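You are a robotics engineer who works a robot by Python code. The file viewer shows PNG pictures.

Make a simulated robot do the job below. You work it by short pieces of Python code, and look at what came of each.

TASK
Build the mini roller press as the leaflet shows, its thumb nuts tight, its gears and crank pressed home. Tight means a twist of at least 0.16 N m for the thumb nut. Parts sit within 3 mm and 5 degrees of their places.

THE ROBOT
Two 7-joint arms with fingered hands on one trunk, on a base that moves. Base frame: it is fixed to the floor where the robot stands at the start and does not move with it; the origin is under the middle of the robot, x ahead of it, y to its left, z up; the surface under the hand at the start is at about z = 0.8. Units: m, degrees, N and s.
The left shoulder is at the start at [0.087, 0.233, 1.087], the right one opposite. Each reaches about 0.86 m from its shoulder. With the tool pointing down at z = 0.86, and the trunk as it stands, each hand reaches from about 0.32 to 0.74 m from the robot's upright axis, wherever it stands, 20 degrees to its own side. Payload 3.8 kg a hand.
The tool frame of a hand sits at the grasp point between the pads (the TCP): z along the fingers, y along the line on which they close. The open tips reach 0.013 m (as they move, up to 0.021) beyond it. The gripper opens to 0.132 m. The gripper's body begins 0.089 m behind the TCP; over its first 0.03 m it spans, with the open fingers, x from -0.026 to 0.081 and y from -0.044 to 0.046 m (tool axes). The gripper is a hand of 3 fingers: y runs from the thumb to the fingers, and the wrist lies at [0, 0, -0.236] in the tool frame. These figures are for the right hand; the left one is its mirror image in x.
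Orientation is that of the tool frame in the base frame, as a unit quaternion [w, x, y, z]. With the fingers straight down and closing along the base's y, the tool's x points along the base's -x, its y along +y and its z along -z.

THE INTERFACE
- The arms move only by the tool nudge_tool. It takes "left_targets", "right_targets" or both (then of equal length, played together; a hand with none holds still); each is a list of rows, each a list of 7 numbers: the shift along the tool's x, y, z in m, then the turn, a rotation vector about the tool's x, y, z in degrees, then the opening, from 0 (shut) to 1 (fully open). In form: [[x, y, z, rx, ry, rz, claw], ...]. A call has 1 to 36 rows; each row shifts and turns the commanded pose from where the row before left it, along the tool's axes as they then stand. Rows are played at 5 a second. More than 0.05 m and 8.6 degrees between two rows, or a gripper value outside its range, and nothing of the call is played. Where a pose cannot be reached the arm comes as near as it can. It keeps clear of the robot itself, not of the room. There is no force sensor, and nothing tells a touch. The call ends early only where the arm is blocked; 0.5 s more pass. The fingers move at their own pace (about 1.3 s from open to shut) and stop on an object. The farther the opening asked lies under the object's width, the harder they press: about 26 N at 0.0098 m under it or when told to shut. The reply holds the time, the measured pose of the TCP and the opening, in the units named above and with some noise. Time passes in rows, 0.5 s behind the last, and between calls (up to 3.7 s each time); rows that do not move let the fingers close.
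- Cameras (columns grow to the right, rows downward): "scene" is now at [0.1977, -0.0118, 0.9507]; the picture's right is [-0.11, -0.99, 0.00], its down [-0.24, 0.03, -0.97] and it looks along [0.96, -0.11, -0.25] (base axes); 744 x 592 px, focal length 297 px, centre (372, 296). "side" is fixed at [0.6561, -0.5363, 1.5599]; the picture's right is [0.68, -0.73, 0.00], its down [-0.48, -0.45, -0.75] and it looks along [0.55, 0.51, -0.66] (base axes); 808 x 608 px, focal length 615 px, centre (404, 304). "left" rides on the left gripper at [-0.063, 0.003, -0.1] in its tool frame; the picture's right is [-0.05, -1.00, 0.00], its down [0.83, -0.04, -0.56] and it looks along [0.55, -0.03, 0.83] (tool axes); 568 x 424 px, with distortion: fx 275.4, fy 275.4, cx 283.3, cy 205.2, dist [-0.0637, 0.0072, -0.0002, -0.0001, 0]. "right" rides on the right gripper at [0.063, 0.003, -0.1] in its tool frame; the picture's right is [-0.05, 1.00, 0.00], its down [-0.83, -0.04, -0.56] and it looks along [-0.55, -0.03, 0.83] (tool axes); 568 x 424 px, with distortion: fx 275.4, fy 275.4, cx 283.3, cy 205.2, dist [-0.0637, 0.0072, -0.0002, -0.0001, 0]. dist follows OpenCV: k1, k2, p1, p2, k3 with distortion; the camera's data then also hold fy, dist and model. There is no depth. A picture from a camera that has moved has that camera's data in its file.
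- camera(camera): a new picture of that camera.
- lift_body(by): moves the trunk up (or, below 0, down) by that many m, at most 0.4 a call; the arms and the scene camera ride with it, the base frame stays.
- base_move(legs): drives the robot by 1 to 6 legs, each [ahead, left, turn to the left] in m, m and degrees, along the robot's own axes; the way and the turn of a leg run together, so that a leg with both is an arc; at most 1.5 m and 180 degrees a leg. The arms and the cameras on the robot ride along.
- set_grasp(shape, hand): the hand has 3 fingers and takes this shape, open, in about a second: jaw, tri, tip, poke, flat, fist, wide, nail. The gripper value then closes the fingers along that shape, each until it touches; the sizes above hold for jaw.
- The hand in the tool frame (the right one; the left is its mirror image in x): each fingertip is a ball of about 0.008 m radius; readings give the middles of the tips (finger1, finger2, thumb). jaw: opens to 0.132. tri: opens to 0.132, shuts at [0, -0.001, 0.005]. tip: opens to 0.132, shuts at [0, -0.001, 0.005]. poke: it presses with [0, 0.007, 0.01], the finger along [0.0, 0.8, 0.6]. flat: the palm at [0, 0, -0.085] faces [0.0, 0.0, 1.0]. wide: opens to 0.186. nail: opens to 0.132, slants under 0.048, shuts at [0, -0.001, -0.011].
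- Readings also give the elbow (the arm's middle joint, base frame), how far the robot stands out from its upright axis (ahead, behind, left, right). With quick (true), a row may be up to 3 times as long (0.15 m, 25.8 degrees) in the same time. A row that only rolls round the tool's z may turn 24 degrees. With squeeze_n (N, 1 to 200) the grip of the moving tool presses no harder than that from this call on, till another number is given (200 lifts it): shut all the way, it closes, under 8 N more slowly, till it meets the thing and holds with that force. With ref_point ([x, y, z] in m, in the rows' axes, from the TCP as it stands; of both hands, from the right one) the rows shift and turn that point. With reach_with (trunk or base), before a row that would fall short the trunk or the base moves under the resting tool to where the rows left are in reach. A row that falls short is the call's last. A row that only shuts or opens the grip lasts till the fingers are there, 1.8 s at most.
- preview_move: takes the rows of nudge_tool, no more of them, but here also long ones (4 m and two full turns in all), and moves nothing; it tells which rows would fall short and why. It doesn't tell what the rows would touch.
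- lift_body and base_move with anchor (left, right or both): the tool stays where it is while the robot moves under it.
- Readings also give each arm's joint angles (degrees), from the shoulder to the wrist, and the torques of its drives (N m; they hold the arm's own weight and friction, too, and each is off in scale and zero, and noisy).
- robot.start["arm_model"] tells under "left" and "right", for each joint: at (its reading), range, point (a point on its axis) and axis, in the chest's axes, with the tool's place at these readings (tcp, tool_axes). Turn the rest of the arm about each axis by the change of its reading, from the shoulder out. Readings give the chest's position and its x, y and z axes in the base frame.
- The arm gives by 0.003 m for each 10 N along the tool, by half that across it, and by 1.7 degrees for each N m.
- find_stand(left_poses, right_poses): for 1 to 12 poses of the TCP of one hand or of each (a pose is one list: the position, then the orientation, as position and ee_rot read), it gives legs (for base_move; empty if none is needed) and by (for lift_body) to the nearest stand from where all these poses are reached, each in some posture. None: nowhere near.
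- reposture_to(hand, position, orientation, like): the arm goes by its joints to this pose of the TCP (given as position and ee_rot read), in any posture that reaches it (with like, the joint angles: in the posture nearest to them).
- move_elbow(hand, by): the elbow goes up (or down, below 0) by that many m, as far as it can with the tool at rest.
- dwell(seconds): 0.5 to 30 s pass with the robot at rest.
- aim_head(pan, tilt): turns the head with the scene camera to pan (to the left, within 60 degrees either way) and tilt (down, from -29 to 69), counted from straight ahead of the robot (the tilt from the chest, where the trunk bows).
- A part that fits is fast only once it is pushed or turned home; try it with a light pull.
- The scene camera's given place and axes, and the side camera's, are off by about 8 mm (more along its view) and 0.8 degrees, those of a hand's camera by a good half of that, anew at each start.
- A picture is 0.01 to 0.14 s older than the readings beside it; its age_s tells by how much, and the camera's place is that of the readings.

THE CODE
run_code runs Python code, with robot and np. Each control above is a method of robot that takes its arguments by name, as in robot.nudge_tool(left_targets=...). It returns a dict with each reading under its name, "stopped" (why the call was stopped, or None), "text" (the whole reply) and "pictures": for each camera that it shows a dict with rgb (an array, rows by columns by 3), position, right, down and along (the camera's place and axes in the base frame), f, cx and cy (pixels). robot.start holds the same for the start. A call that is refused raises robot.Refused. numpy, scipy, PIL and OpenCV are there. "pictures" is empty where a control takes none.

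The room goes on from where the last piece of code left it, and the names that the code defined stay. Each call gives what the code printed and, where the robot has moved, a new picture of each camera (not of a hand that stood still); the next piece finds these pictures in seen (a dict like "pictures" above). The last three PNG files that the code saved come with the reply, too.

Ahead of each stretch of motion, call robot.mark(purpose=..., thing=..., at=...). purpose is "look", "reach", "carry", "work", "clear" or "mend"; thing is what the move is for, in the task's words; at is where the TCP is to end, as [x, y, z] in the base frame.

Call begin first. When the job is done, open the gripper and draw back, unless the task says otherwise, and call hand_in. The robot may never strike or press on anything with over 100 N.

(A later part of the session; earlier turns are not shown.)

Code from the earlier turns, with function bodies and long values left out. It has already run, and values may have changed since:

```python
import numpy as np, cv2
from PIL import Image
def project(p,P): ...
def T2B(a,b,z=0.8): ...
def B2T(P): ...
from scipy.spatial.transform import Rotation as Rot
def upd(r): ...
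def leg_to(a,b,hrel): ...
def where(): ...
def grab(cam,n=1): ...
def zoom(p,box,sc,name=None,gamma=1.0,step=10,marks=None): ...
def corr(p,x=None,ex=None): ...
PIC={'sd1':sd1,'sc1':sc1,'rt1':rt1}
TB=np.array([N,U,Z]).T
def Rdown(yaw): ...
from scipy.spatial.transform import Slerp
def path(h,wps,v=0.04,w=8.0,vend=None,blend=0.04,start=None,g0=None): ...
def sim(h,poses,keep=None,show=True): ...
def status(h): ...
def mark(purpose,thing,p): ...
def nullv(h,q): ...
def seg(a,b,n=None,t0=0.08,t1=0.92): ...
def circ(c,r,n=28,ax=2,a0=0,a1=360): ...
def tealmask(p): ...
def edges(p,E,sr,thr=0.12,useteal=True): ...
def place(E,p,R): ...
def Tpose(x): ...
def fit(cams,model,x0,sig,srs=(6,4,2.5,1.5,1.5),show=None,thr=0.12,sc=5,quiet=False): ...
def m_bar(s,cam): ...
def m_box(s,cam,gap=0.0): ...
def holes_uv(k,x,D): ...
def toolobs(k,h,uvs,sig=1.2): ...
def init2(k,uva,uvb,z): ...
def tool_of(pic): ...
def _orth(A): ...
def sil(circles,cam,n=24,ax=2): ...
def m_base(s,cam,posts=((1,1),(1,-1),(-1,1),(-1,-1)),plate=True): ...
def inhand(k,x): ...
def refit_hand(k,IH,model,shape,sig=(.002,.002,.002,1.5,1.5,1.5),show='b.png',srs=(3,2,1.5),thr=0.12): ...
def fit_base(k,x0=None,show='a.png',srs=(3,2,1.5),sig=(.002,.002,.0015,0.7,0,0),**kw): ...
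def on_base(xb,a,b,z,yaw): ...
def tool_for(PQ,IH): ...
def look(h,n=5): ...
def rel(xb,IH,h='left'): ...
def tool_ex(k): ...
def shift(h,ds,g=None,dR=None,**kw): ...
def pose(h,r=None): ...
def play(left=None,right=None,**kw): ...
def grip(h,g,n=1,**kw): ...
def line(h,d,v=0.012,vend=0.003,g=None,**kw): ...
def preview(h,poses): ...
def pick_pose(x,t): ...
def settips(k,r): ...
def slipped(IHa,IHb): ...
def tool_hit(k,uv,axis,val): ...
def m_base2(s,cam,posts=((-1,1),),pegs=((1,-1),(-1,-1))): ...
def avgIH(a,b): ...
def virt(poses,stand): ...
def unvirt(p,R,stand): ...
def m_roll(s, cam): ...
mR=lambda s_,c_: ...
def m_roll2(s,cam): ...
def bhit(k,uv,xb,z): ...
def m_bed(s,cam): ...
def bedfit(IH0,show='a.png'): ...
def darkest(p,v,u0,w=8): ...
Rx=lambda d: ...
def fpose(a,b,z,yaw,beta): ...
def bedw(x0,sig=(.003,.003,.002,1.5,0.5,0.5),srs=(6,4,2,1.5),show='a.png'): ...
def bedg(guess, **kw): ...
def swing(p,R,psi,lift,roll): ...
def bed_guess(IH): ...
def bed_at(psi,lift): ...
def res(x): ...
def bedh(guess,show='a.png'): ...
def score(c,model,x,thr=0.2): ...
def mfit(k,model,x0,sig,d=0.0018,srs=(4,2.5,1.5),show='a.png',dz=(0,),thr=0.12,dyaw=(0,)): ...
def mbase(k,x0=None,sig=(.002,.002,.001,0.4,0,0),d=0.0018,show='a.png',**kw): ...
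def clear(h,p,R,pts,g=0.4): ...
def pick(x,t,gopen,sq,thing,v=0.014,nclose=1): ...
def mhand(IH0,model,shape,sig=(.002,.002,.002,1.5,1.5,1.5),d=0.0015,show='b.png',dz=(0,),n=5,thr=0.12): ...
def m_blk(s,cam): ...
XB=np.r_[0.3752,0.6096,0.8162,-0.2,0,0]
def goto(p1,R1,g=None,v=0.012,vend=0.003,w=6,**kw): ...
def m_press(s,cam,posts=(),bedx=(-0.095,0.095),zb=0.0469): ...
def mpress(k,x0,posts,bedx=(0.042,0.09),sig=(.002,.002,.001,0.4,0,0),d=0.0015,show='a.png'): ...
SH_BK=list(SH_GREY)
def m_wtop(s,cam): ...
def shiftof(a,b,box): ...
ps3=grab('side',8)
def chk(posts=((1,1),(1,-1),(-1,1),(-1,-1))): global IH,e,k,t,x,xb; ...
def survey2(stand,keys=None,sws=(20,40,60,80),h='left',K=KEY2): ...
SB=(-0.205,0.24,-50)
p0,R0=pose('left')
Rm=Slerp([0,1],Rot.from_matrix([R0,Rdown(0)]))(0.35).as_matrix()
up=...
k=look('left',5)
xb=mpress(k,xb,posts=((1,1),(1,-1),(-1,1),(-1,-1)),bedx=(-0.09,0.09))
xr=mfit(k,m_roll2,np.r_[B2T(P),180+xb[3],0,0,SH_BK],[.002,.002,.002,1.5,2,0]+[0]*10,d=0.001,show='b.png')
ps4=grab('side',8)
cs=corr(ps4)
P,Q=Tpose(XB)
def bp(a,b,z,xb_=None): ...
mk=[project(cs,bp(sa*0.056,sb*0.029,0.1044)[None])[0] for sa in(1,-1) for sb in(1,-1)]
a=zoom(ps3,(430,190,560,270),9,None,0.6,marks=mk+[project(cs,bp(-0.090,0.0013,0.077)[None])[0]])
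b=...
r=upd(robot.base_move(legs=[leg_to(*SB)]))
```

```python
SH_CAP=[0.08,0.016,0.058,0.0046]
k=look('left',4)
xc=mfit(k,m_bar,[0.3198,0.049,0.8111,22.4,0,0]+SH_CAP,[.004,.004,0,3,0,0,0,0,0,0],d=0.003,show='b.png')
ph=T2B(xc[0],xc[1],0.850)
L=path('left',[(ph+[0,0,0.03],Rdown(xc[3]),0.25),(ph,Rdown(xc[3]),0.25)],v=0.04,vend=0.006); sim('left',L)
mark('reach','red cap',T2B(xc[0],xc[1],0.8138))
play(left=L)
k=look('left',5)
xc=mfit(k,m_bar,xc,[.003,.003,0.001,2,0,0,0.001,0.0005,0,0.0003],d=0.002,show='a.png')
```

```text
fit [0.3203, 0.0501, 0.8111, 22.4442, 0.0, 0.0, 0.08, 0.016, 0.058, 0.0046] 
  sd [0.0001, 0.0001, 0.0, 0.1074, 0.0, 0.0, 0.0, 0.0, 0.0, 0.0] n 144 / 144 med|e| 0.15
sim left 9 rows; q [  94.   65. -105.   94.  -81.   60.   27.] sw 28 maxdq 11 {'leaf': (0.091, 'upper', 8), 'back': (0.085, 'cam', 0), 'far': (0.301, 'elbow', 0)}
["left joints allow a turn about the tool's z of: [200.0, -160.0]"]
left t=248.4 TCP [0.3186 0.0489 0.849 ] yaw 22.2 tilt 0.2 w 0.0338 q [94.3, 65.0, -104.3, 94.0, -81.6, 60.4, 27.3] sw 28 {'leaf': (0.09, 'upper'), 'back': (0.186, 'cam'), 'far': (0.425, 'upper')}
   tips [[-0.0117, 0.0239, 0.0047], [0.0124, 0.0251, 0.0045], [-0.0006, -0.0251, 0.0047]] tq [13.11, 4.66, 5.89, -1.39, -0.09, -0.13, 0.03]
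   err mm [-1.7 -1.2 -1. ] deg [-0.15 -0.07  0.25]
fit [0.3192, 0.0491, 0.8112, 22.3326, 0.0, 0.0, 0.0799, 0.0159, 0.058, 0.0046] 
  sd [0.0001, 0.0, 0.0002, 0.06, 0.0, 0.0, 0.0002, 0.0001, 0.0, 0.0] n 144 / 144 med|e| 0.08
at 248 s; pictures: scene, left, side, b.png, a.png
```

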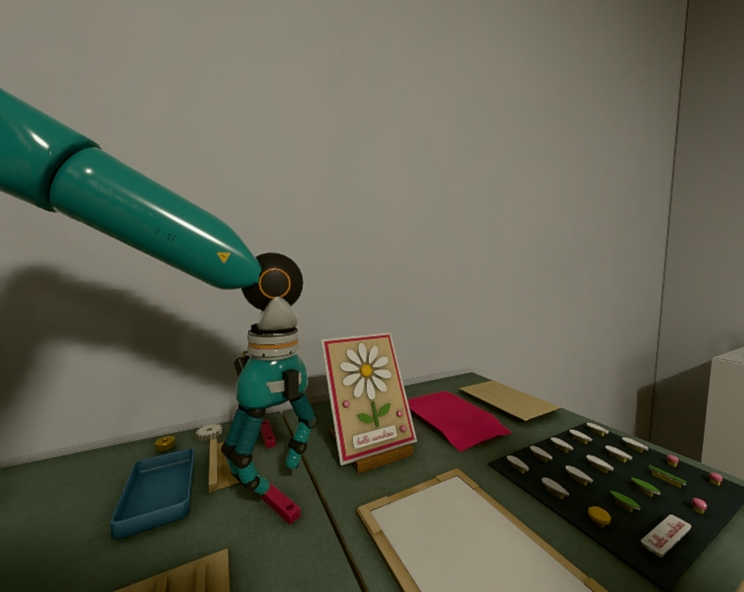

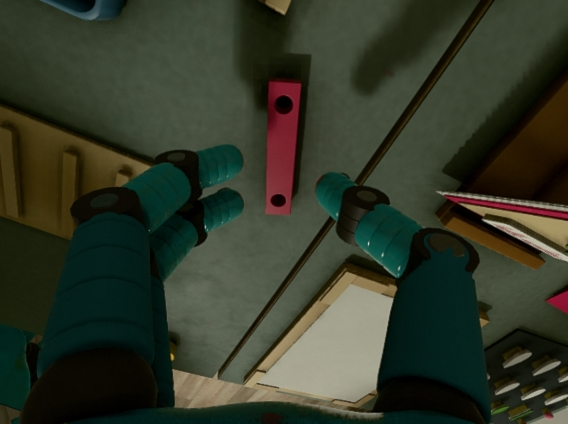

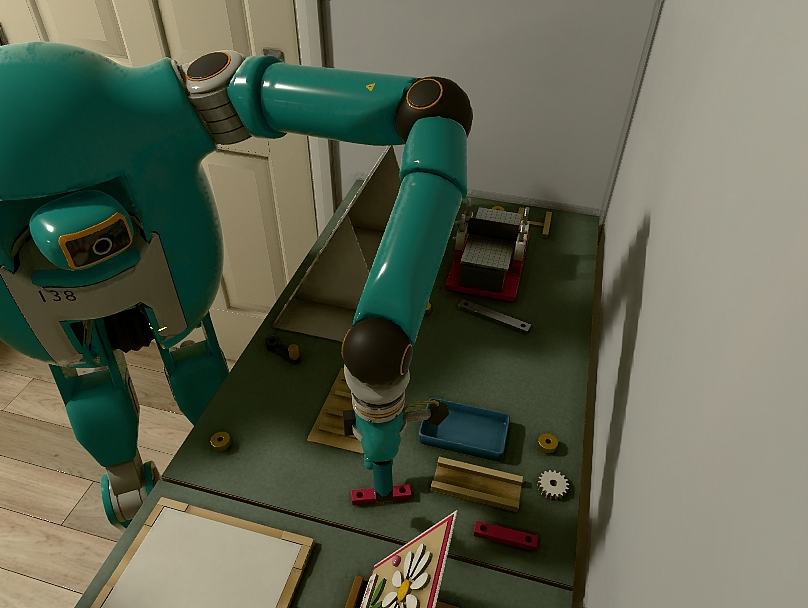

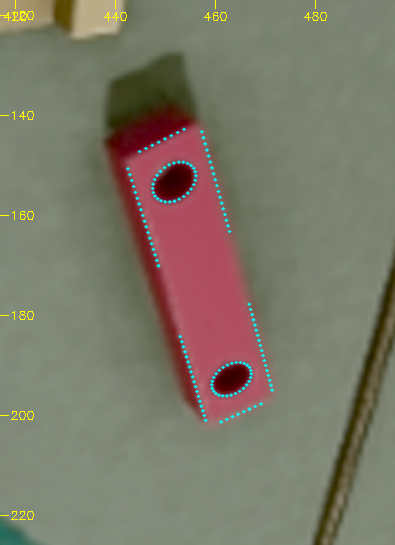

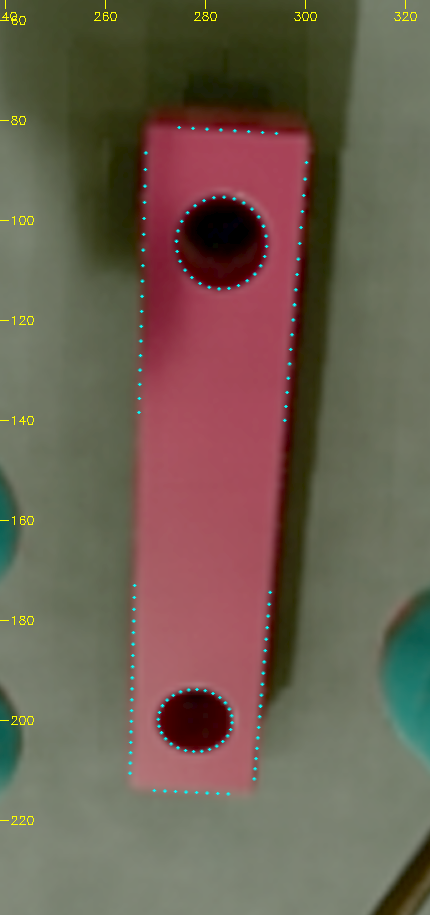

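```python
IH=pick(xc,(0,0,0.0030),0.25,14,'red cap',nclose=1)
p,R=pose('left')
mark('carry','red cap',T2B(0.319,0.61,0.905))
play(left=path('left',[(p+[0,0,0.03],R,0)],v=0.012,vend=0.008))
IH,x,k=mhand(IH,m_bar,SH_CAP,sig=(.002,.002,.002,1.5,2,2))
```

```text
["left joints allow a turn about the tool's z of: [200.0, -160.0]"]
left t=250.4 TCP [0.3189 0.0493 0.8149] yaw 22.7 tilt 0.4 w 0.021 q [90.6, 62.2, -104.8, 91.2, -83.4, 57.5, 27.7] sw 29 {'leaf': (0.08, 'upper'), 'back': (0.186, 'cam'), 'far': (0.424, 'upper')}
   tips [[-0.0119, 0.0174, 0.0051], [0.0118, 0.0198, 0.0045], [-0.0003, -0.019, 0.0043]] tq [13.14, 4.52, 5.54, -1.5, -0.14, -0.4, -0.02]
   err mm [-0.3  0.2  0.7] deg [-0.36  0.01 -0.37]
["left joints allow a turn about the tool's z of: [200.0, -160.0]"]
left t=251.6 TCP [0.3179 0.0488 0.8435] yaw 22.7 tilt 0.3 w 0.0139 q [93.3, 64.5, -103.7, 93.4, -82.2, 60.4, 27.7] sw 28 {'leaf': (0.088, 'upper'), 'back': (0.187, 'cam'), 'far': (0.425, 'upper')}
   tips [[-0.0113, 0.0141, 0.0037], [0.0127, 0.0142, 0.0048], [-0.0004, -0.0149, 0.0027]] tq [14.18, 4.79, 6.5, -1.39, 0.08, 0.04, 0.05]
   err mm [-1.3 -0.3 -0.9] deg [-0.16 -0.03 -0.28]
fit [0.3203, 0.0485, 0.8401, 23.2522, 1.8783, -3.4065, 0.08, 0.016, 0.058, 0.0046] 
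  sd [0.0001, 0.0001, 0.0003, 0.0548, 0.2689, 1.2713, 0.0, 0.0, 0.0, 0.0] n 132 / 144 med|e| 0.21
in hand t [-0.1 -0.1  3.5] rot [ 3.58  1.78 -0.67]
at 252 s; pictures: scene, left, side, b.png
```

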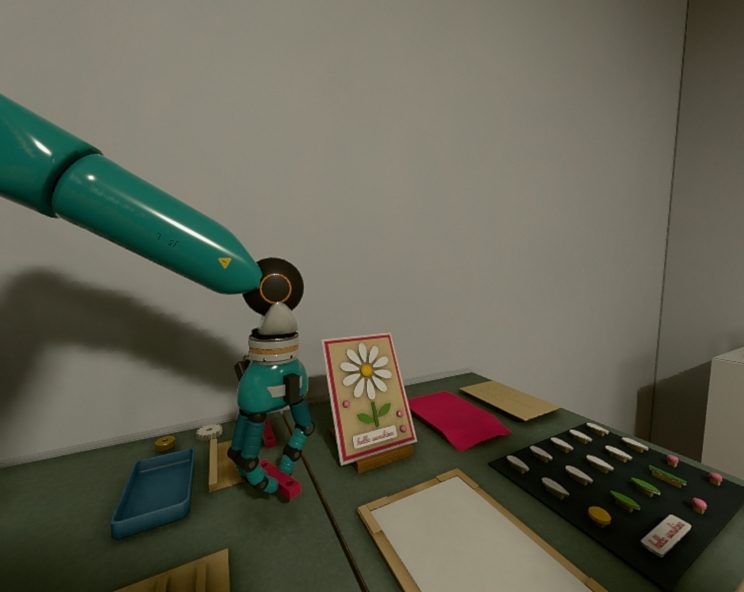

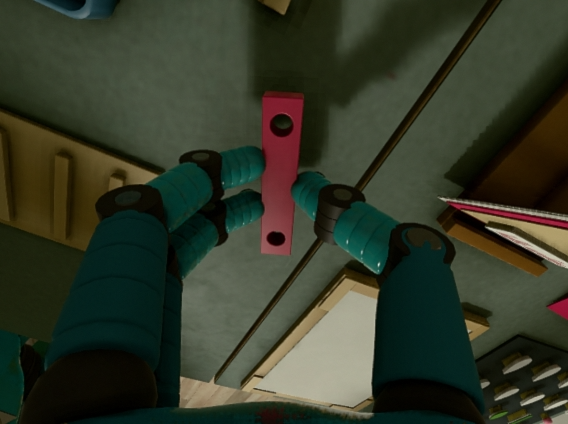

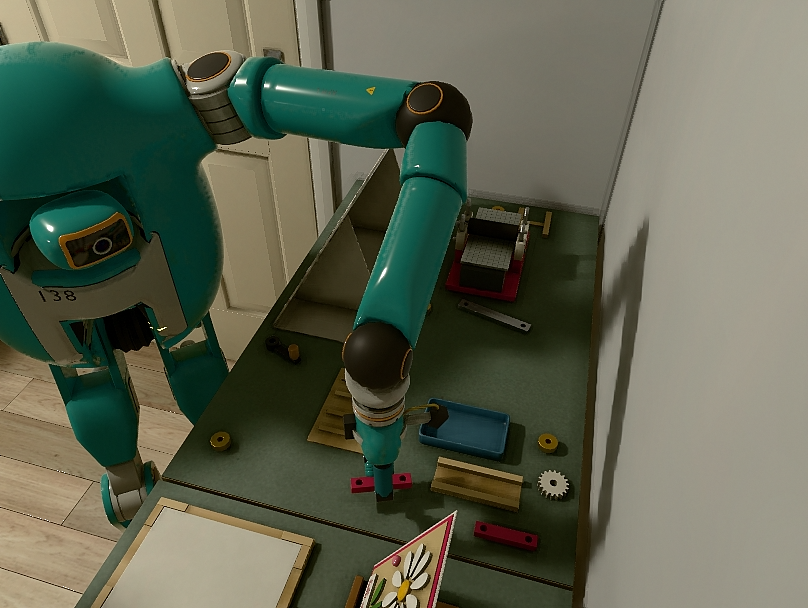

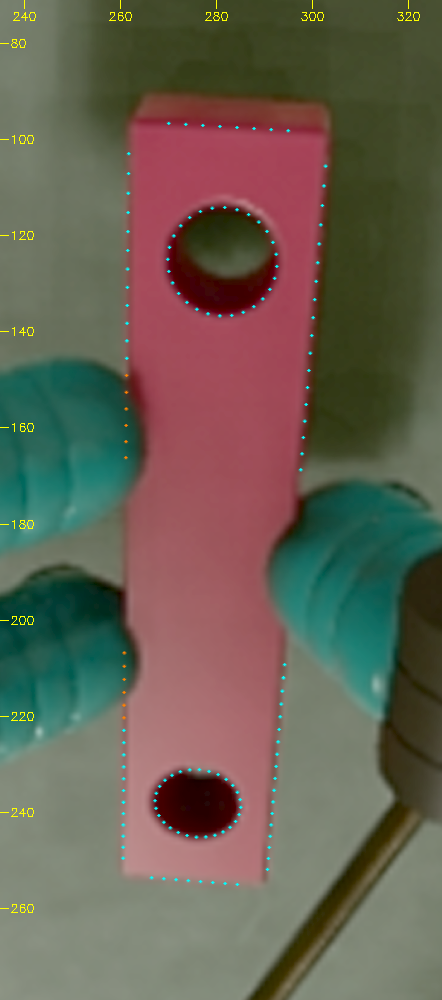

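```python
SH_CAPB=SH_CAP+[0.0107]
x=fit([corr(PIC[k])],m_blk,np.r_[x[:6],SH_CAPB],[.002,.002,.002,1.5,2,4,0,0,0,0,0],srs=(3,2,1.5),show='b.png'); IH=inhand(k,x)
p,R=pose('left')
ph,Rh=tool_for(on_base(XB,-0.056+0.026,0,0.124,90),IH)
L=path('left',[(T2B(0.322,0.09,0.90),Rdown(28),0),(T2B(0.34,0.47,0.955),Rh,0),(ph,Rh,0)],v=0.045,vend=0.006,blend=0.06); sim('left',L); print(B2T(ph),len(L))
```

```text
fit [0.3205, 0.0486, 0.8406, 23.2226, 1.4985, -3.9823, 0.08, 0.016, 0.058, 0.0046, 0.0107] 
  sd [0.0001, 0.0, 0.0002, 0.0525, 0.1817, 0.4627, 0.0, 0.0, 0.0, 0.0, 0.0] n 168 / 180 med|e| 0.20
in hand t [-0.4 -0.1  3. ] rot [ 4.15  1.4  -0.63]
sim left 16 rows; q [  95.  147. -115.  102.  -78.   75.   18.] sw 23 maxdq 8 {'leaf': (0.094, 'upper', 0), 'back': (0.18, 'fore', 14), 'far': (0.109, 'elbow', 14)}
[0.34535041 0.60926737 0.94319074] 16
at 252 s; pictures: b.png
```

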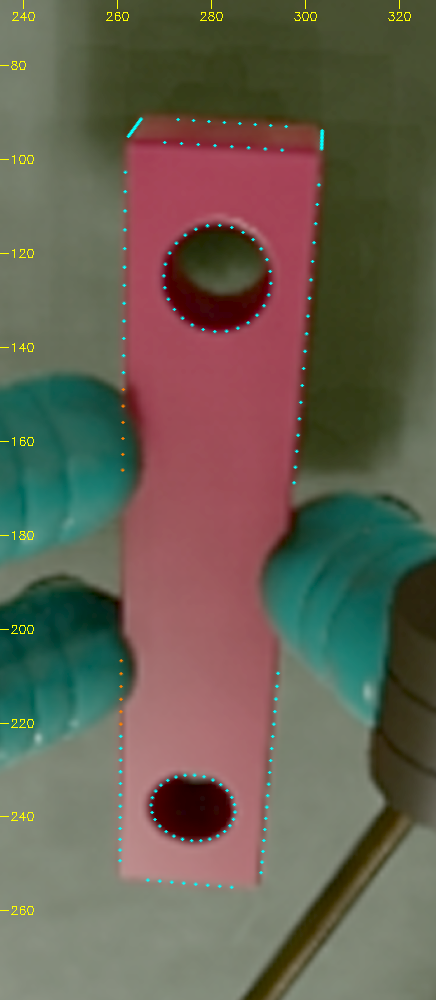

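```python
if preview('left',L):
    mark('carry','red cap',ph); play(left=L)
    IH2,x,k=mhand(IH,m_blk,SH_CAPB,sig=(.002,.002,.002,1.5,2,4),d=0.001); slipped(IH,IH2); IH=IH2
    xb=mpress(k,XB,posts=((1,1),(1,-1),(-1,1),(-1,-1)),bedx=(-0.09,0.09),d=0.002); t,e=rel(xb,IH)
```

```text
preview: every row is in reach
["left joints allow a turn about the tool's z of: [190.0, -230.0]"]
left t=255.1 TCP [0.3436 0.6086 0.9426] yaw 89.0 tilt 4.0 w 0.0138 q [80.1, 143.6, -111.3, 103.0, -68.7, 65.0, 15.3] sw 35 {'leaf': (0.113, 'fing'), 'back': (0.18, 'fing'), 'far': (0.125, 'elbow')}
   tips [[-0.0113, 0.0141, 0.0037], [0.0127, 0.0142, 0.0048], [-0.0004, -0.0149, 0.0027]] tq [-1.72, 3.53, 5.72, -2.71, 0.0, -0.06, -0.04]
   err mm [-1.7 -0.6 -0.6] deg [0.31 0.23 0.24]
fit [0.3456, 0.6099, 0.9394, 89.2406, 0.3012, 5.3245, 0.08, 0.016, 0.058, 0.0046, 0.0107] 
  sd [0.0, 0.0001, 0.0002, 0.0545, 0.1843, 0.4689, 0.0, 0.0, 0.0, 0.0, 0.0] n 169 / 180 med|e| 0.22
in hand t [-0.8 -0.2  2.8] rot [-1.32  1.37 -0.28]
slip mm 0.5 deg 5.5
fit [0.3753, 0.6097, 0.8166, -0.2314, 0.0, 0.0, 0.112, 0.058, 0.1044, 0.0143, 0.1325, 0.218] 
  sd [0.0, 0.0001, 0.0001, 0.0377, 0.0, 0.0, 0.0, 0.0, 0.0, 0.0, 0.0, 0.0] n 93 / 156 med|e| 0.20
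part on base mm [-29.69   0.09 122.75] yaw,pitch,roll [89.47  0.3   5.32]
at 255 s; pictures: scene, left, side, b.png, a.png
```

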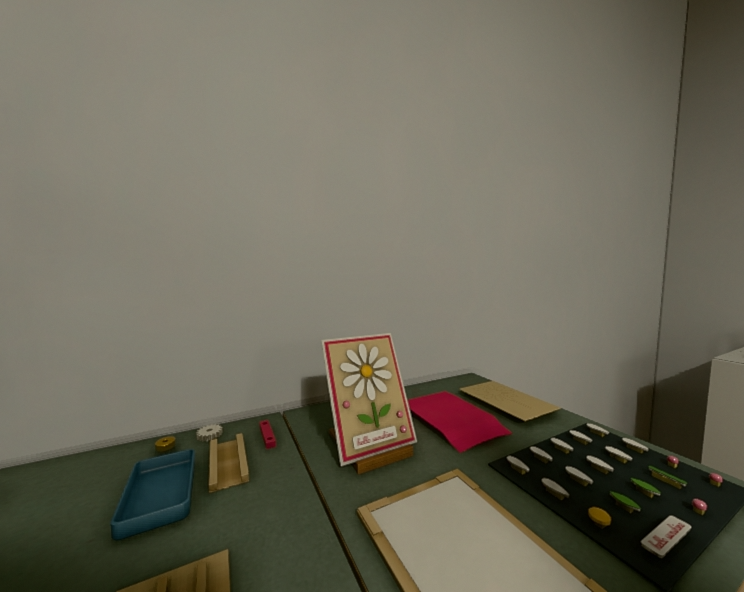

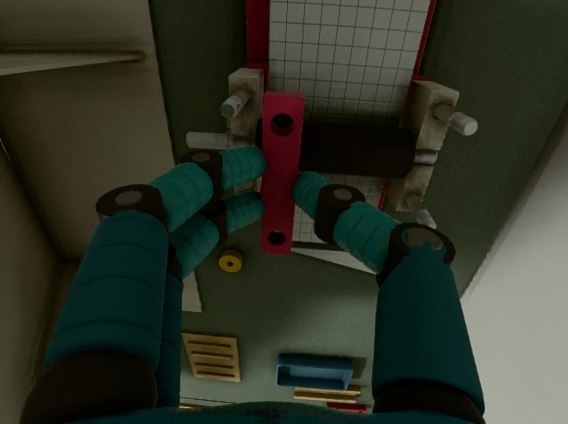

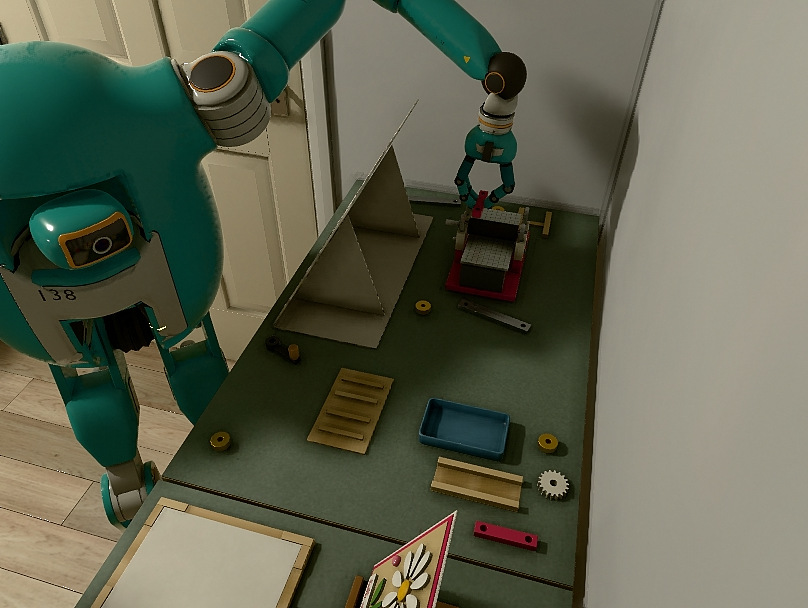

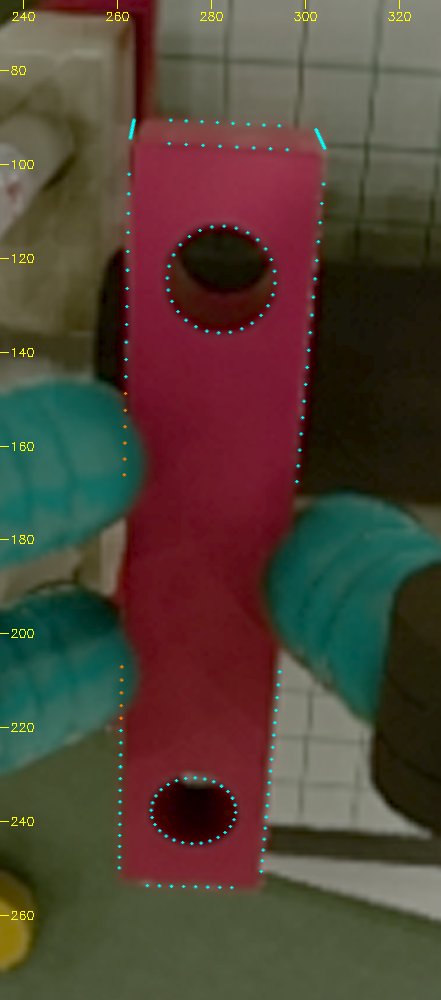

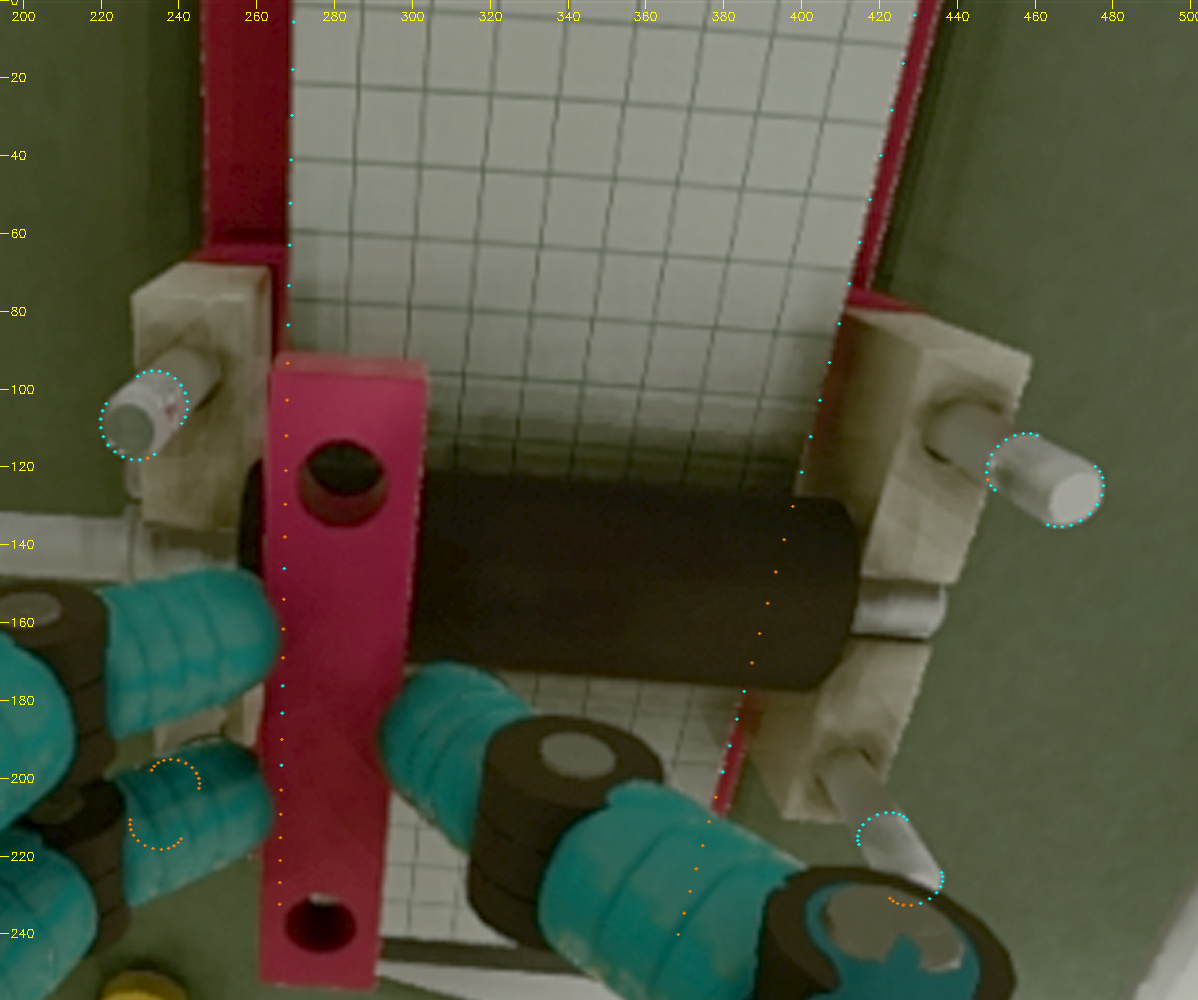

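```python
def m_cap(s,cam):
    L,Wd,D,hr,H=s[:5]; E=[m_bar(s[:4],cam)]
    sx=np.sign(cam[0]); c0=np.array([sx*D/2,0]); d=c0-cam[:2]; a=np.degrees(np.arctan2(d[1],d[0]))
    E.append(circ((sx*D/2,0,-H),hr,24,2,a-62,a+62))
    return np.vstack(E)
x=fit([corr(PIC[k])],m_cap,np.r_[x[:5],1.0,SH_CAPB],[.002,.002,.002,1.5,2,4,0,0,0,0,0],srs=(2.5,2,1.5),show='b.png',thr=0.08); IH=inhand(k,x); t,e=rel(xb,IH)
```

```text
fit [0.3456, 0.6103, 0.9403, 89.2367, -0.6209, 1.1737, 0.08, 0.016, 0.058, 0.0046, 0.0107] 
  sd [0.0, 0.0001, 0.0002, 0.0571, 0.238, 0.389, 0.0, 0.0, 0.0, 0.0, 0.0] n 155 / 168 med|e| 0.20
in hand t [-1.2 -0.2  1.9] rot [ 2.83  0.44 -0.36]
part on base mm [-29.69   0.5  123.66] yaw,pitch,roll [89.47 -0.62  1.17]
at 255 s; pictures: b.png
```

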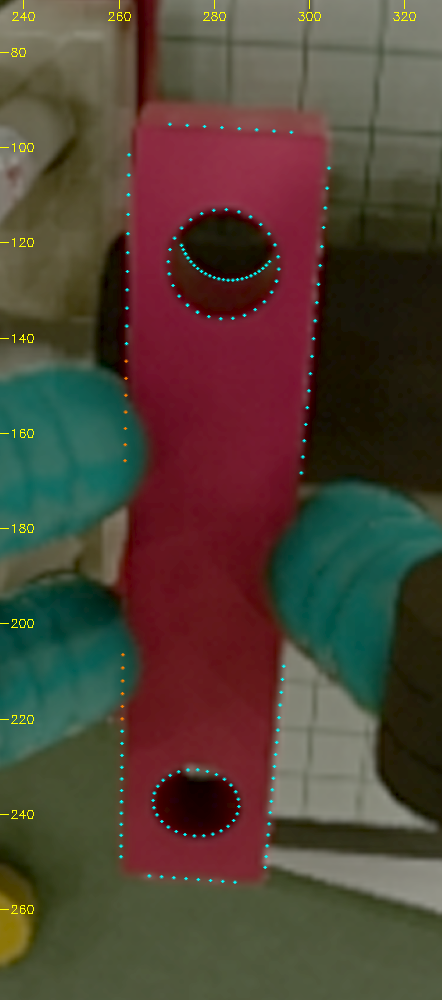

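```python
IH=(np.array([-0.00075,-0.0002,0.0026]),Rot.from_rotvec(np.radians([3,1,-0.4])).as_matrix()@np.diag([-1.,1,-1]))
rel(xb,IH)
p1,R1=tool_for(on_base(xb,-0.056,0,0.118,90),IH)
mark('carry','red cap',tool_for(on_base(xb,-0.056,0,0.089,90),IH)[0])
goto(p1,R1,v=0.012,vend=0.003)
k=look('left',5); xb=mpress(k,xb,posts=((1,1),(1,-1),(-1,1)),bedx=(0.035,0.09),d=0.0015); t,e=rel(xb,IH)
```

```text
part on base mm [-29.72   0.07 122.98] yaw,pitch,roll [89.53 -0.06  1.  ]
["left joints allow a turn about the tool's z of: [180.0, -230.0]"]
left t=256.4 TCP [0.3175 0.6073 0.9378] yaw 89.5 tilt 3.0 w 0.0138 q [70.7, 146.2, -109.5, 109.5, -65.7, 57.0, 15.0] sw 43 {'leaf': (0.09, 'fing'), 'back': (0.207, 'fing'), 'far': (0.134, 'elbow')}
   tips [[-0.0113, 0.0141, 0.0037], [0.0127, 0.0142, 0.0048], [-0.0004, -0.0149, 0.0027]] tq [-2.13, 4.51, 4.9, -3.13, 0.07, 0.11, -0.04]
   err mm [-1.7 -1.8  0.6] deg [ 0.21 -0.14 -0.15]
fit [0.3742, 0.6106, 0.8155, -0.411, 0.0, 0.0, 0.112, 0.058, 0.1044, 0.0143, 0.1325, 0.218] 
  sd [0.0001, 0.0001, 0.0001, 0.0441, 0.0, 0.0, 0.0, 0.0, 0.0, 0.0, 0.0, 0.0] n 110 / 132 med|e| 0.20
part on base mm [-55.6   -1.33 118.26] yaw,pitch,roll [90.27 -0.06 -0.12]
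at 256 s; pictures: scene, left, side, a.png
```

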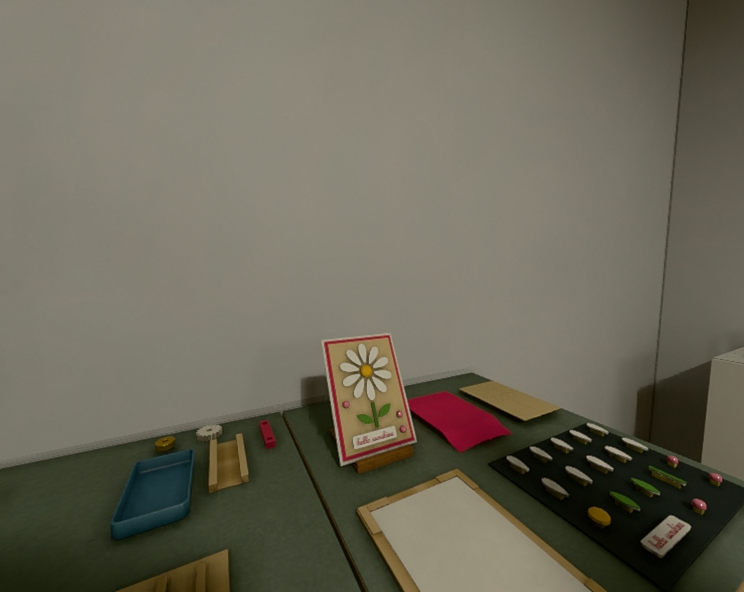

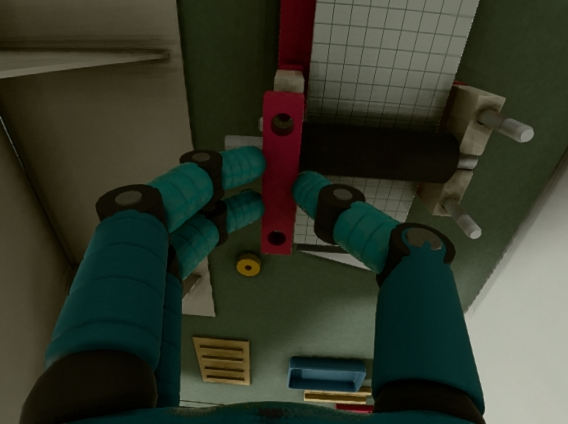

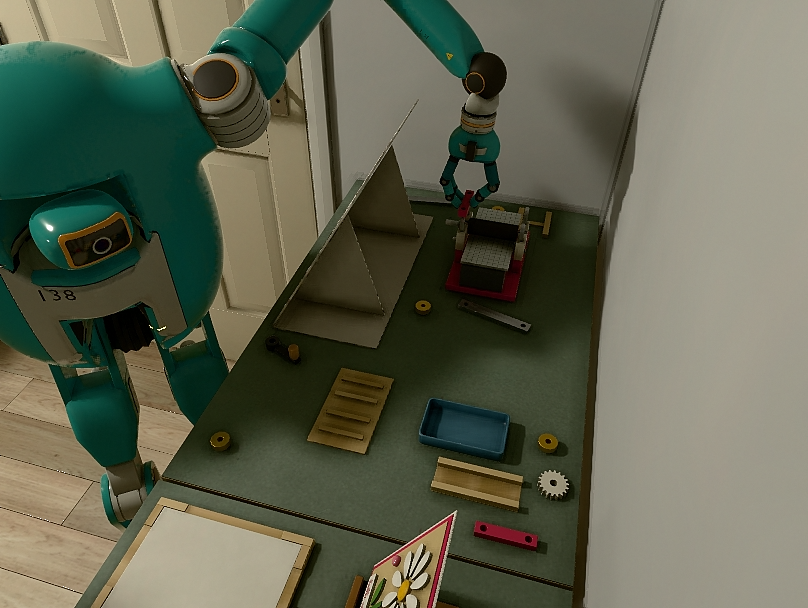

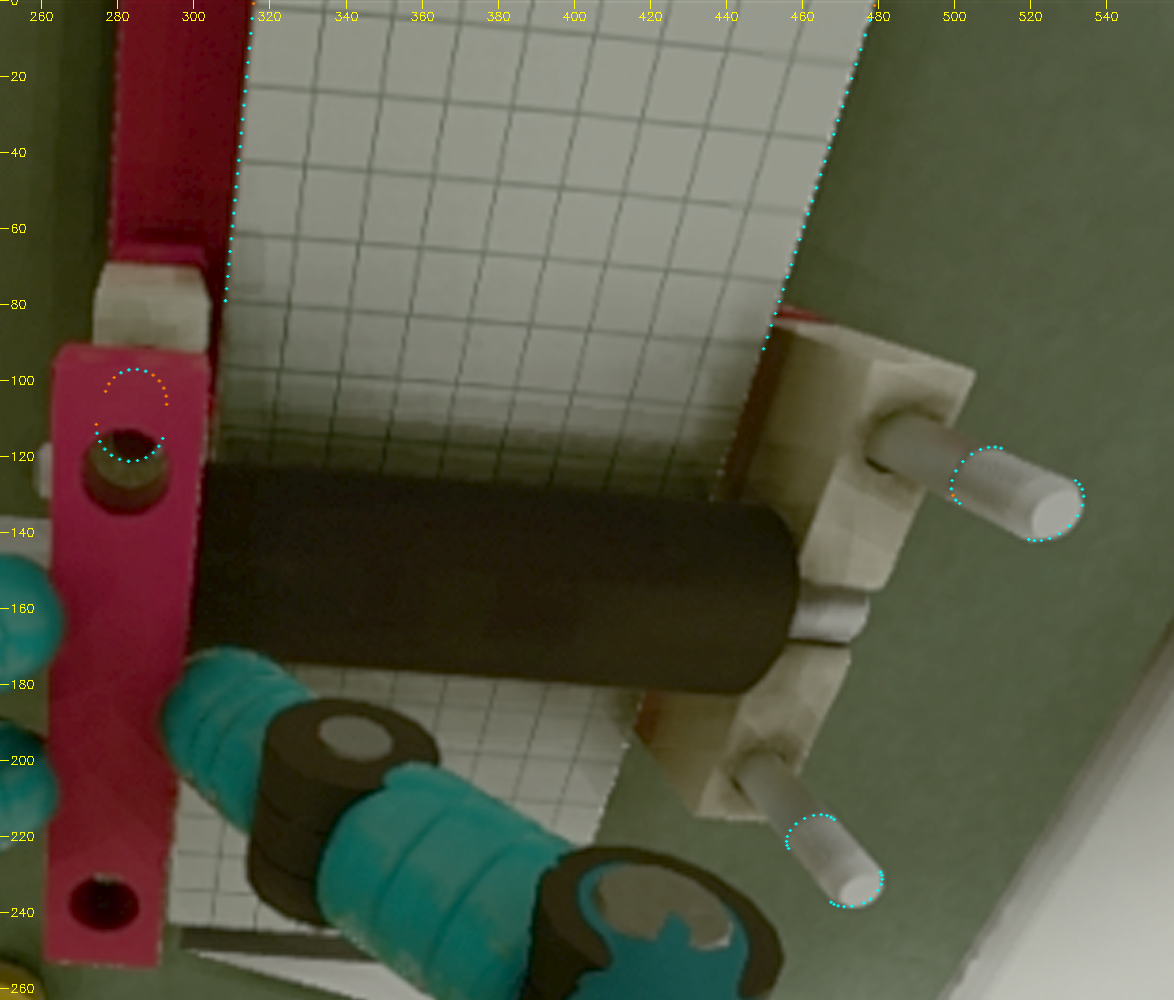

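```python
c=corr(PIC[k])
xb=mpress(k,xb,posts=((1,1),(1,-1)),bedx=(0.035,0.09),d=0.001,show=None); t,e=rel(xb,IH)
def ringpts(P,Q,c0,r,n=40): return project(c,place(circ(c0,r,n),P,Q)[:,:3])
P,Q=Tpose(xb); p,R=pose('left'); Pc,Qc=p+R@IH[0],R@IH[1]
mk=np.vstack([ringpts(P,Q,(-0.056,0.029,0.1044),0.00275,16)])
a=zoom(PIC[k],(255,85,315,145),12,None,0.45); b=zoom(PIC[k],(255,85,315,145),12,None,0.45,marks=np.vstack([mk,ringpts(Pc,Qc,(0.029,0,-0.0107),0.0046)]))
Image.fromarray(np.hstack([a,b])).save('a.png')
```

```text
fit [0.3745, 0.6101, 0.8153, -0.1717, 0.0, 0.0, 0.112, 0.058, 0.1044, 0.0143, 0.1325, 0.218] 
  sd [0.0001, 0.0001, 0.0001, 0.0675, 0.0, 0.0, 0.0, 0.0, 0.0, 0.0, 0.0, 0.0] n 96 / 108 med|e| 0.17
part on base mm [-55.86  -0.64 118.44] yaw,pitch,roll [90.03 -0.06 -0.12]
at 256 s; pictures: a.png
```

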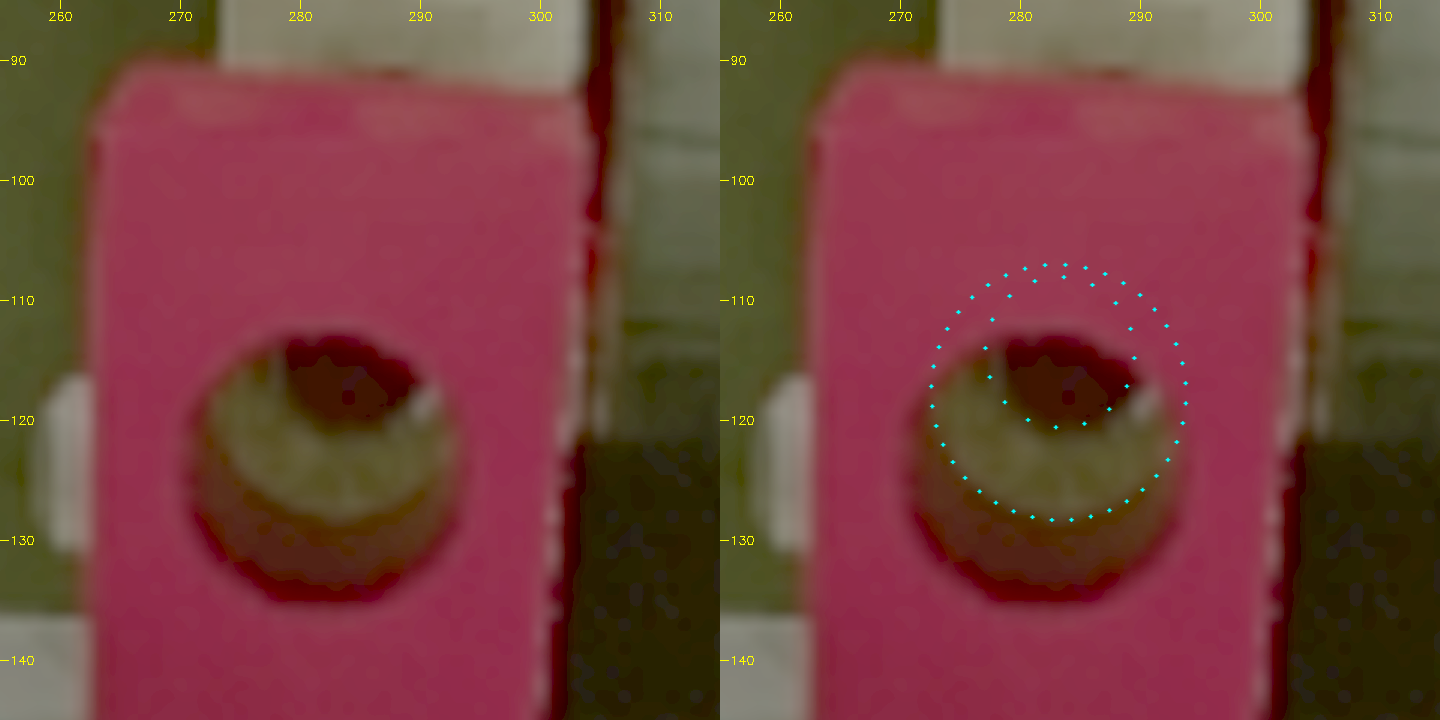

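```python
shift('left',[(0.0004,0.0005,-0.002),(0,0,-0.003),(0,0,-0.003),(0,0,-0.004),(0,0,-0.003)])
IH2,x,k=mhand(IH,m_bar,SH_CAP,sig=(.002,.002,.002,1.5,3,0),d=0.001); slipped(IH,IH2)
xb=mpress(k,xb,posts=((1,1),(1,-1)),bedx=(0.035,0.09),d=0.001,show=None); t,e=rel(xb,IH2)
```

```text
["left joints allow a turn about the tool's z of: [190.0, -240.0]"]
left t=257.8 TCP [0.3186 0.611  0.9227] yaw 89.5 tilt 3.0 w 0.0138 q [66.9, 143.8, -110.5, 109.2, -63.5, 52.2, 13.8] sw 47 {'leaf': (0.094, 'hand'), 'back': (0.206, 'fing'), 'far': (0.141, 'elbow')}
   tips [[-0.0113, 0.0141, 0.0037], [0.0127, 0.0142, 0.0048], [-0.0004, -0.0149, 0.0027]] tq [-2.02, 5.42, 4.69, -2.97, -0.05, -0.05, 0.05]
   err mm [-0.3  1.7  1.4] deg [ 0.09 -0.08 -0.05]
fit [0.32, 0.6092, 0.9214, 90.3693, -1.1667, -0.0497, 0.08, 0.016, 0.058, 0.0046] 
  sd [0.0, 0.0002, 0.0004, 0.0747, 0.3155, 0.0, 0.0, 0.0, 0.0, 0.0] n 129 / 144 med|e| 0.39
in hand t [-1.1 -0.5  1.8] rot [ 2.99 -0.22 -0.92]
slip mm 0.9 deg 1.3
fit [0.375, 0.6084, 0.8168, -0.0388, 0.0, 0.0, 0.112, 0.058, 0.1044, 0.0143, 0.1325, 0.218] 
  sd [0.0001, 0.0001, 0.0001, 0.0714, 0.0, 0.0, 0.0, 0.0, 0.0, 0.0, 0.0, 0.0] n 96 / 108 med|e| 0.14
part on base mm [-55.03   0.81 104.66] yaw,pitch,roll [90.41 -1.17 -0.05]
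at 258 s; pictures: scene, left, side, b.png
```

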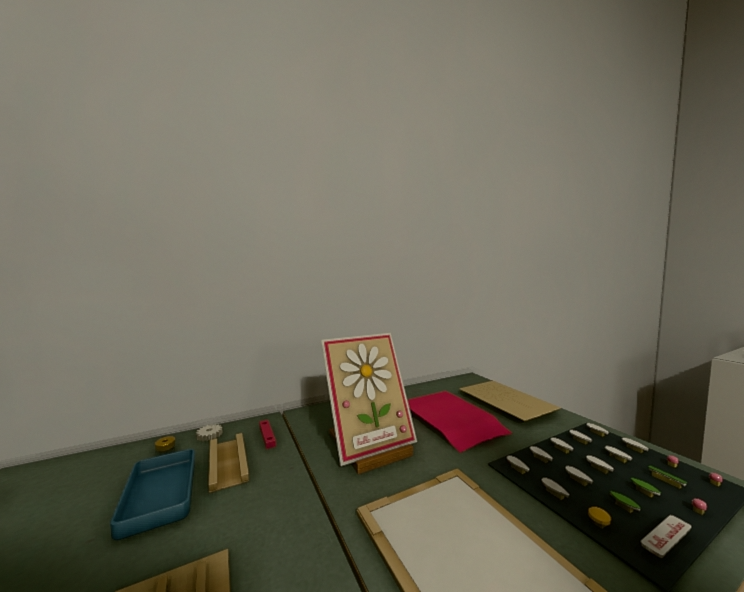

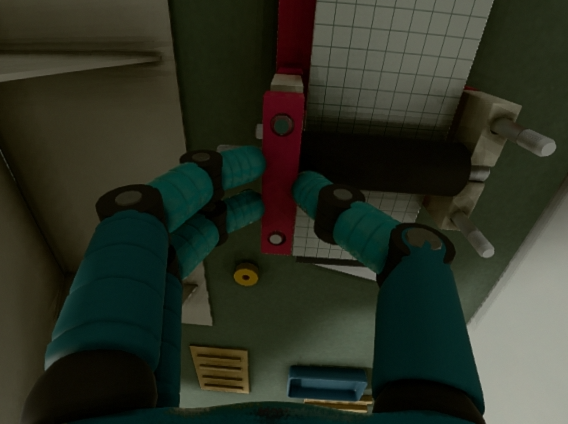

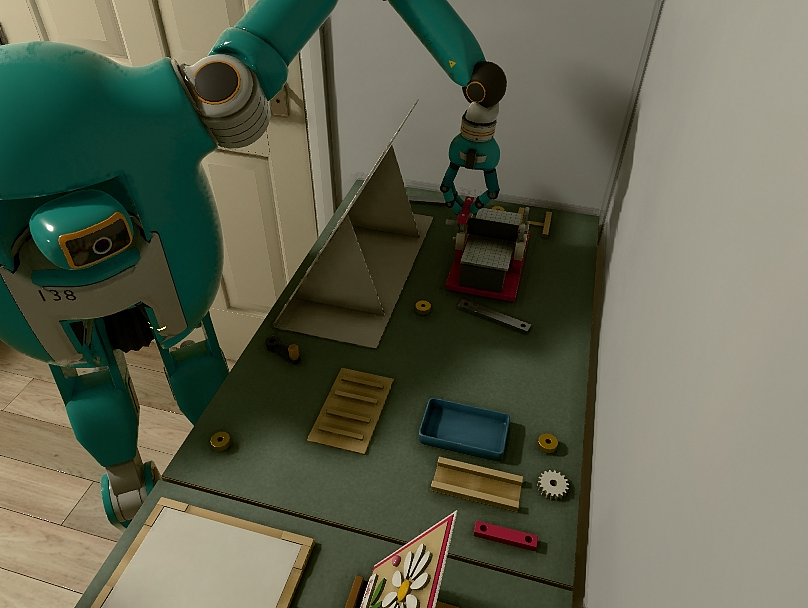

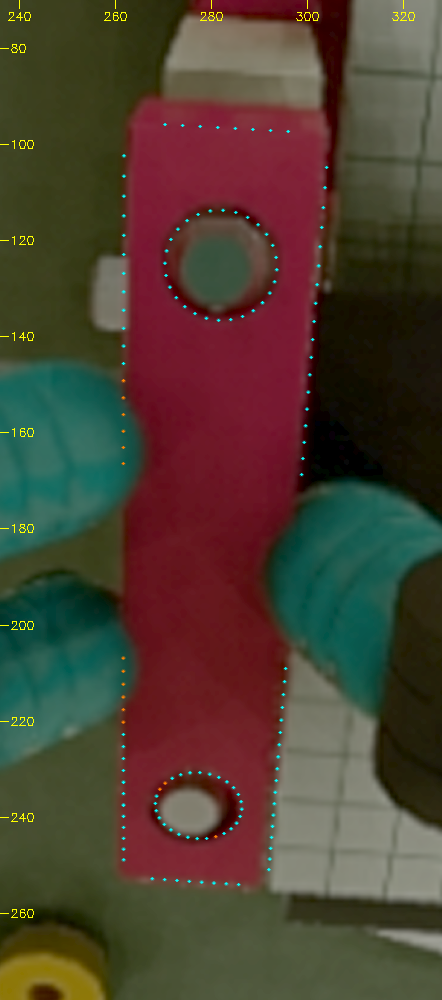

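```python
p,R=pose('left')
L=path('left',[(p+TB@np.array([-0.0004,-0.0004,-0.0145]),R,0)],v=0.005,vend=0.003)
pe=L[-1][0]
play(left=L)
up=[(pe,R,0.24)]+path('left',[(pe+[0,0,0.025],R,0.25),(T2B(0.335,0.60,0.965),Rdown(84),0.25)],v=0.025,start=(pe,R),g0=0.24)
mark('clear','red cap',up[-1][0]); play(left=up)
k=look('left',5); xb=mpress(k,XB,posts=((1,1),(1,-1),(-1,1)),bedx=(0.035,0.09),d=0.0015,show=None)
def on_rel(x,xb): 
    P,Q=Tpose(xb); p,R=Tpose(x); t=Q.T@(p-P); print('on base mm',(t*1000).round(2),Rot.from_matrix(Q.T@R).as_euler('ZYX',degrees=True).round(2))
P,Q=on_base(xb,-0.056,0,0.081,90)
xs=mfit(k,m_bar,np.r_[B2T(P),90+xb[3],0,0,SH_CAP],[.001,.001,.003,1,2,0,0,0,0,0],d=0.0008,show='a.png',dz=(0,0.004)); on_rel(xs,xb)
```

```text
["left joints allow a turn about the tool's z of: [190.0, -240.0]"]
left t=258.9 TCP [0.319  0.6091 0.9107] yaw 89.5 tilt 2.8 w 0.0138 q [66.9, 142.2, -112.5, 108.9, -63.8, 49.7, 14.1] sw 49 {'leaf': (0.096, 'hand'), 'back': (0.206, 'fing'), 'far': (0.144, 'elbow')}
   tips [[-0.0113, 0.0141, 0.0037], [0.0127, 0.0142, 0.0048], [-0.0002, -0.0124, 0.0024]] tq [-2.78, 4.68, 2.93, -1.86, -0.11, 0.02, 0.05]
   err mm [-0.2  1.4  1.9] deg [ 0.38 -0.16 -0.04]
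["left joints allow a turn about the tool's z of: [180.0, -220.0]"]
left t=260.6 TCP [0.3345 0.6004 0.9629] yaw 84.2 tilt 0.5 w 0.0314 q [62.3, 146.6, -102.3, 108.9, -58.3, 54.4, 6.2] sw 46 {'leaf': (0.092, 'fing'), 'back': (0.19, 'fing'), 'far': (0.152, 'elbow')}
   tips [[-0.0121, 0.025, 0.0052], [0.0121, 0.0251, 0.0062], [-0.0002, -0.0248, 0.0041]] tq [-1.76, 6.8, 4.65, -3.15, 0.08, -0.09, -0.03]
   err mm [-0.5  0.4 -2.1] deg [-0.45 -0.08 -0.23]
fit [0.3767, 0.6102, 0.8166, -0.2573, 0.0, 0.0, 0.112, 0.058, 0.1044, 0.0143, 0.1325, 0.218] 
  sd [0.0, 0.0, 0.0001, 0.0391, 0.0, 0.0, 0.0, 0.0, 0.0, 0.0, 0.0, 0.0] n 106 / 132 med|e| 0.19
fit [0.3206, 0.6105, 0.8977, 90.698, 2.8865, 0.0, 0.08, 0.016, 0.058, 0.0046] 
  sd [0.0001, 0.0001, 0.0006, 0.1388, 0.8686, 0.0, 0.0, 0.0, 0.0, 0.0] n 117 / 144 med|e| 0.39
on base mm [-56.13   0.07  81.1 ] [90.96  2.89 -0.  ]
at 261 s; pictures: scene, left, side, a.png
```

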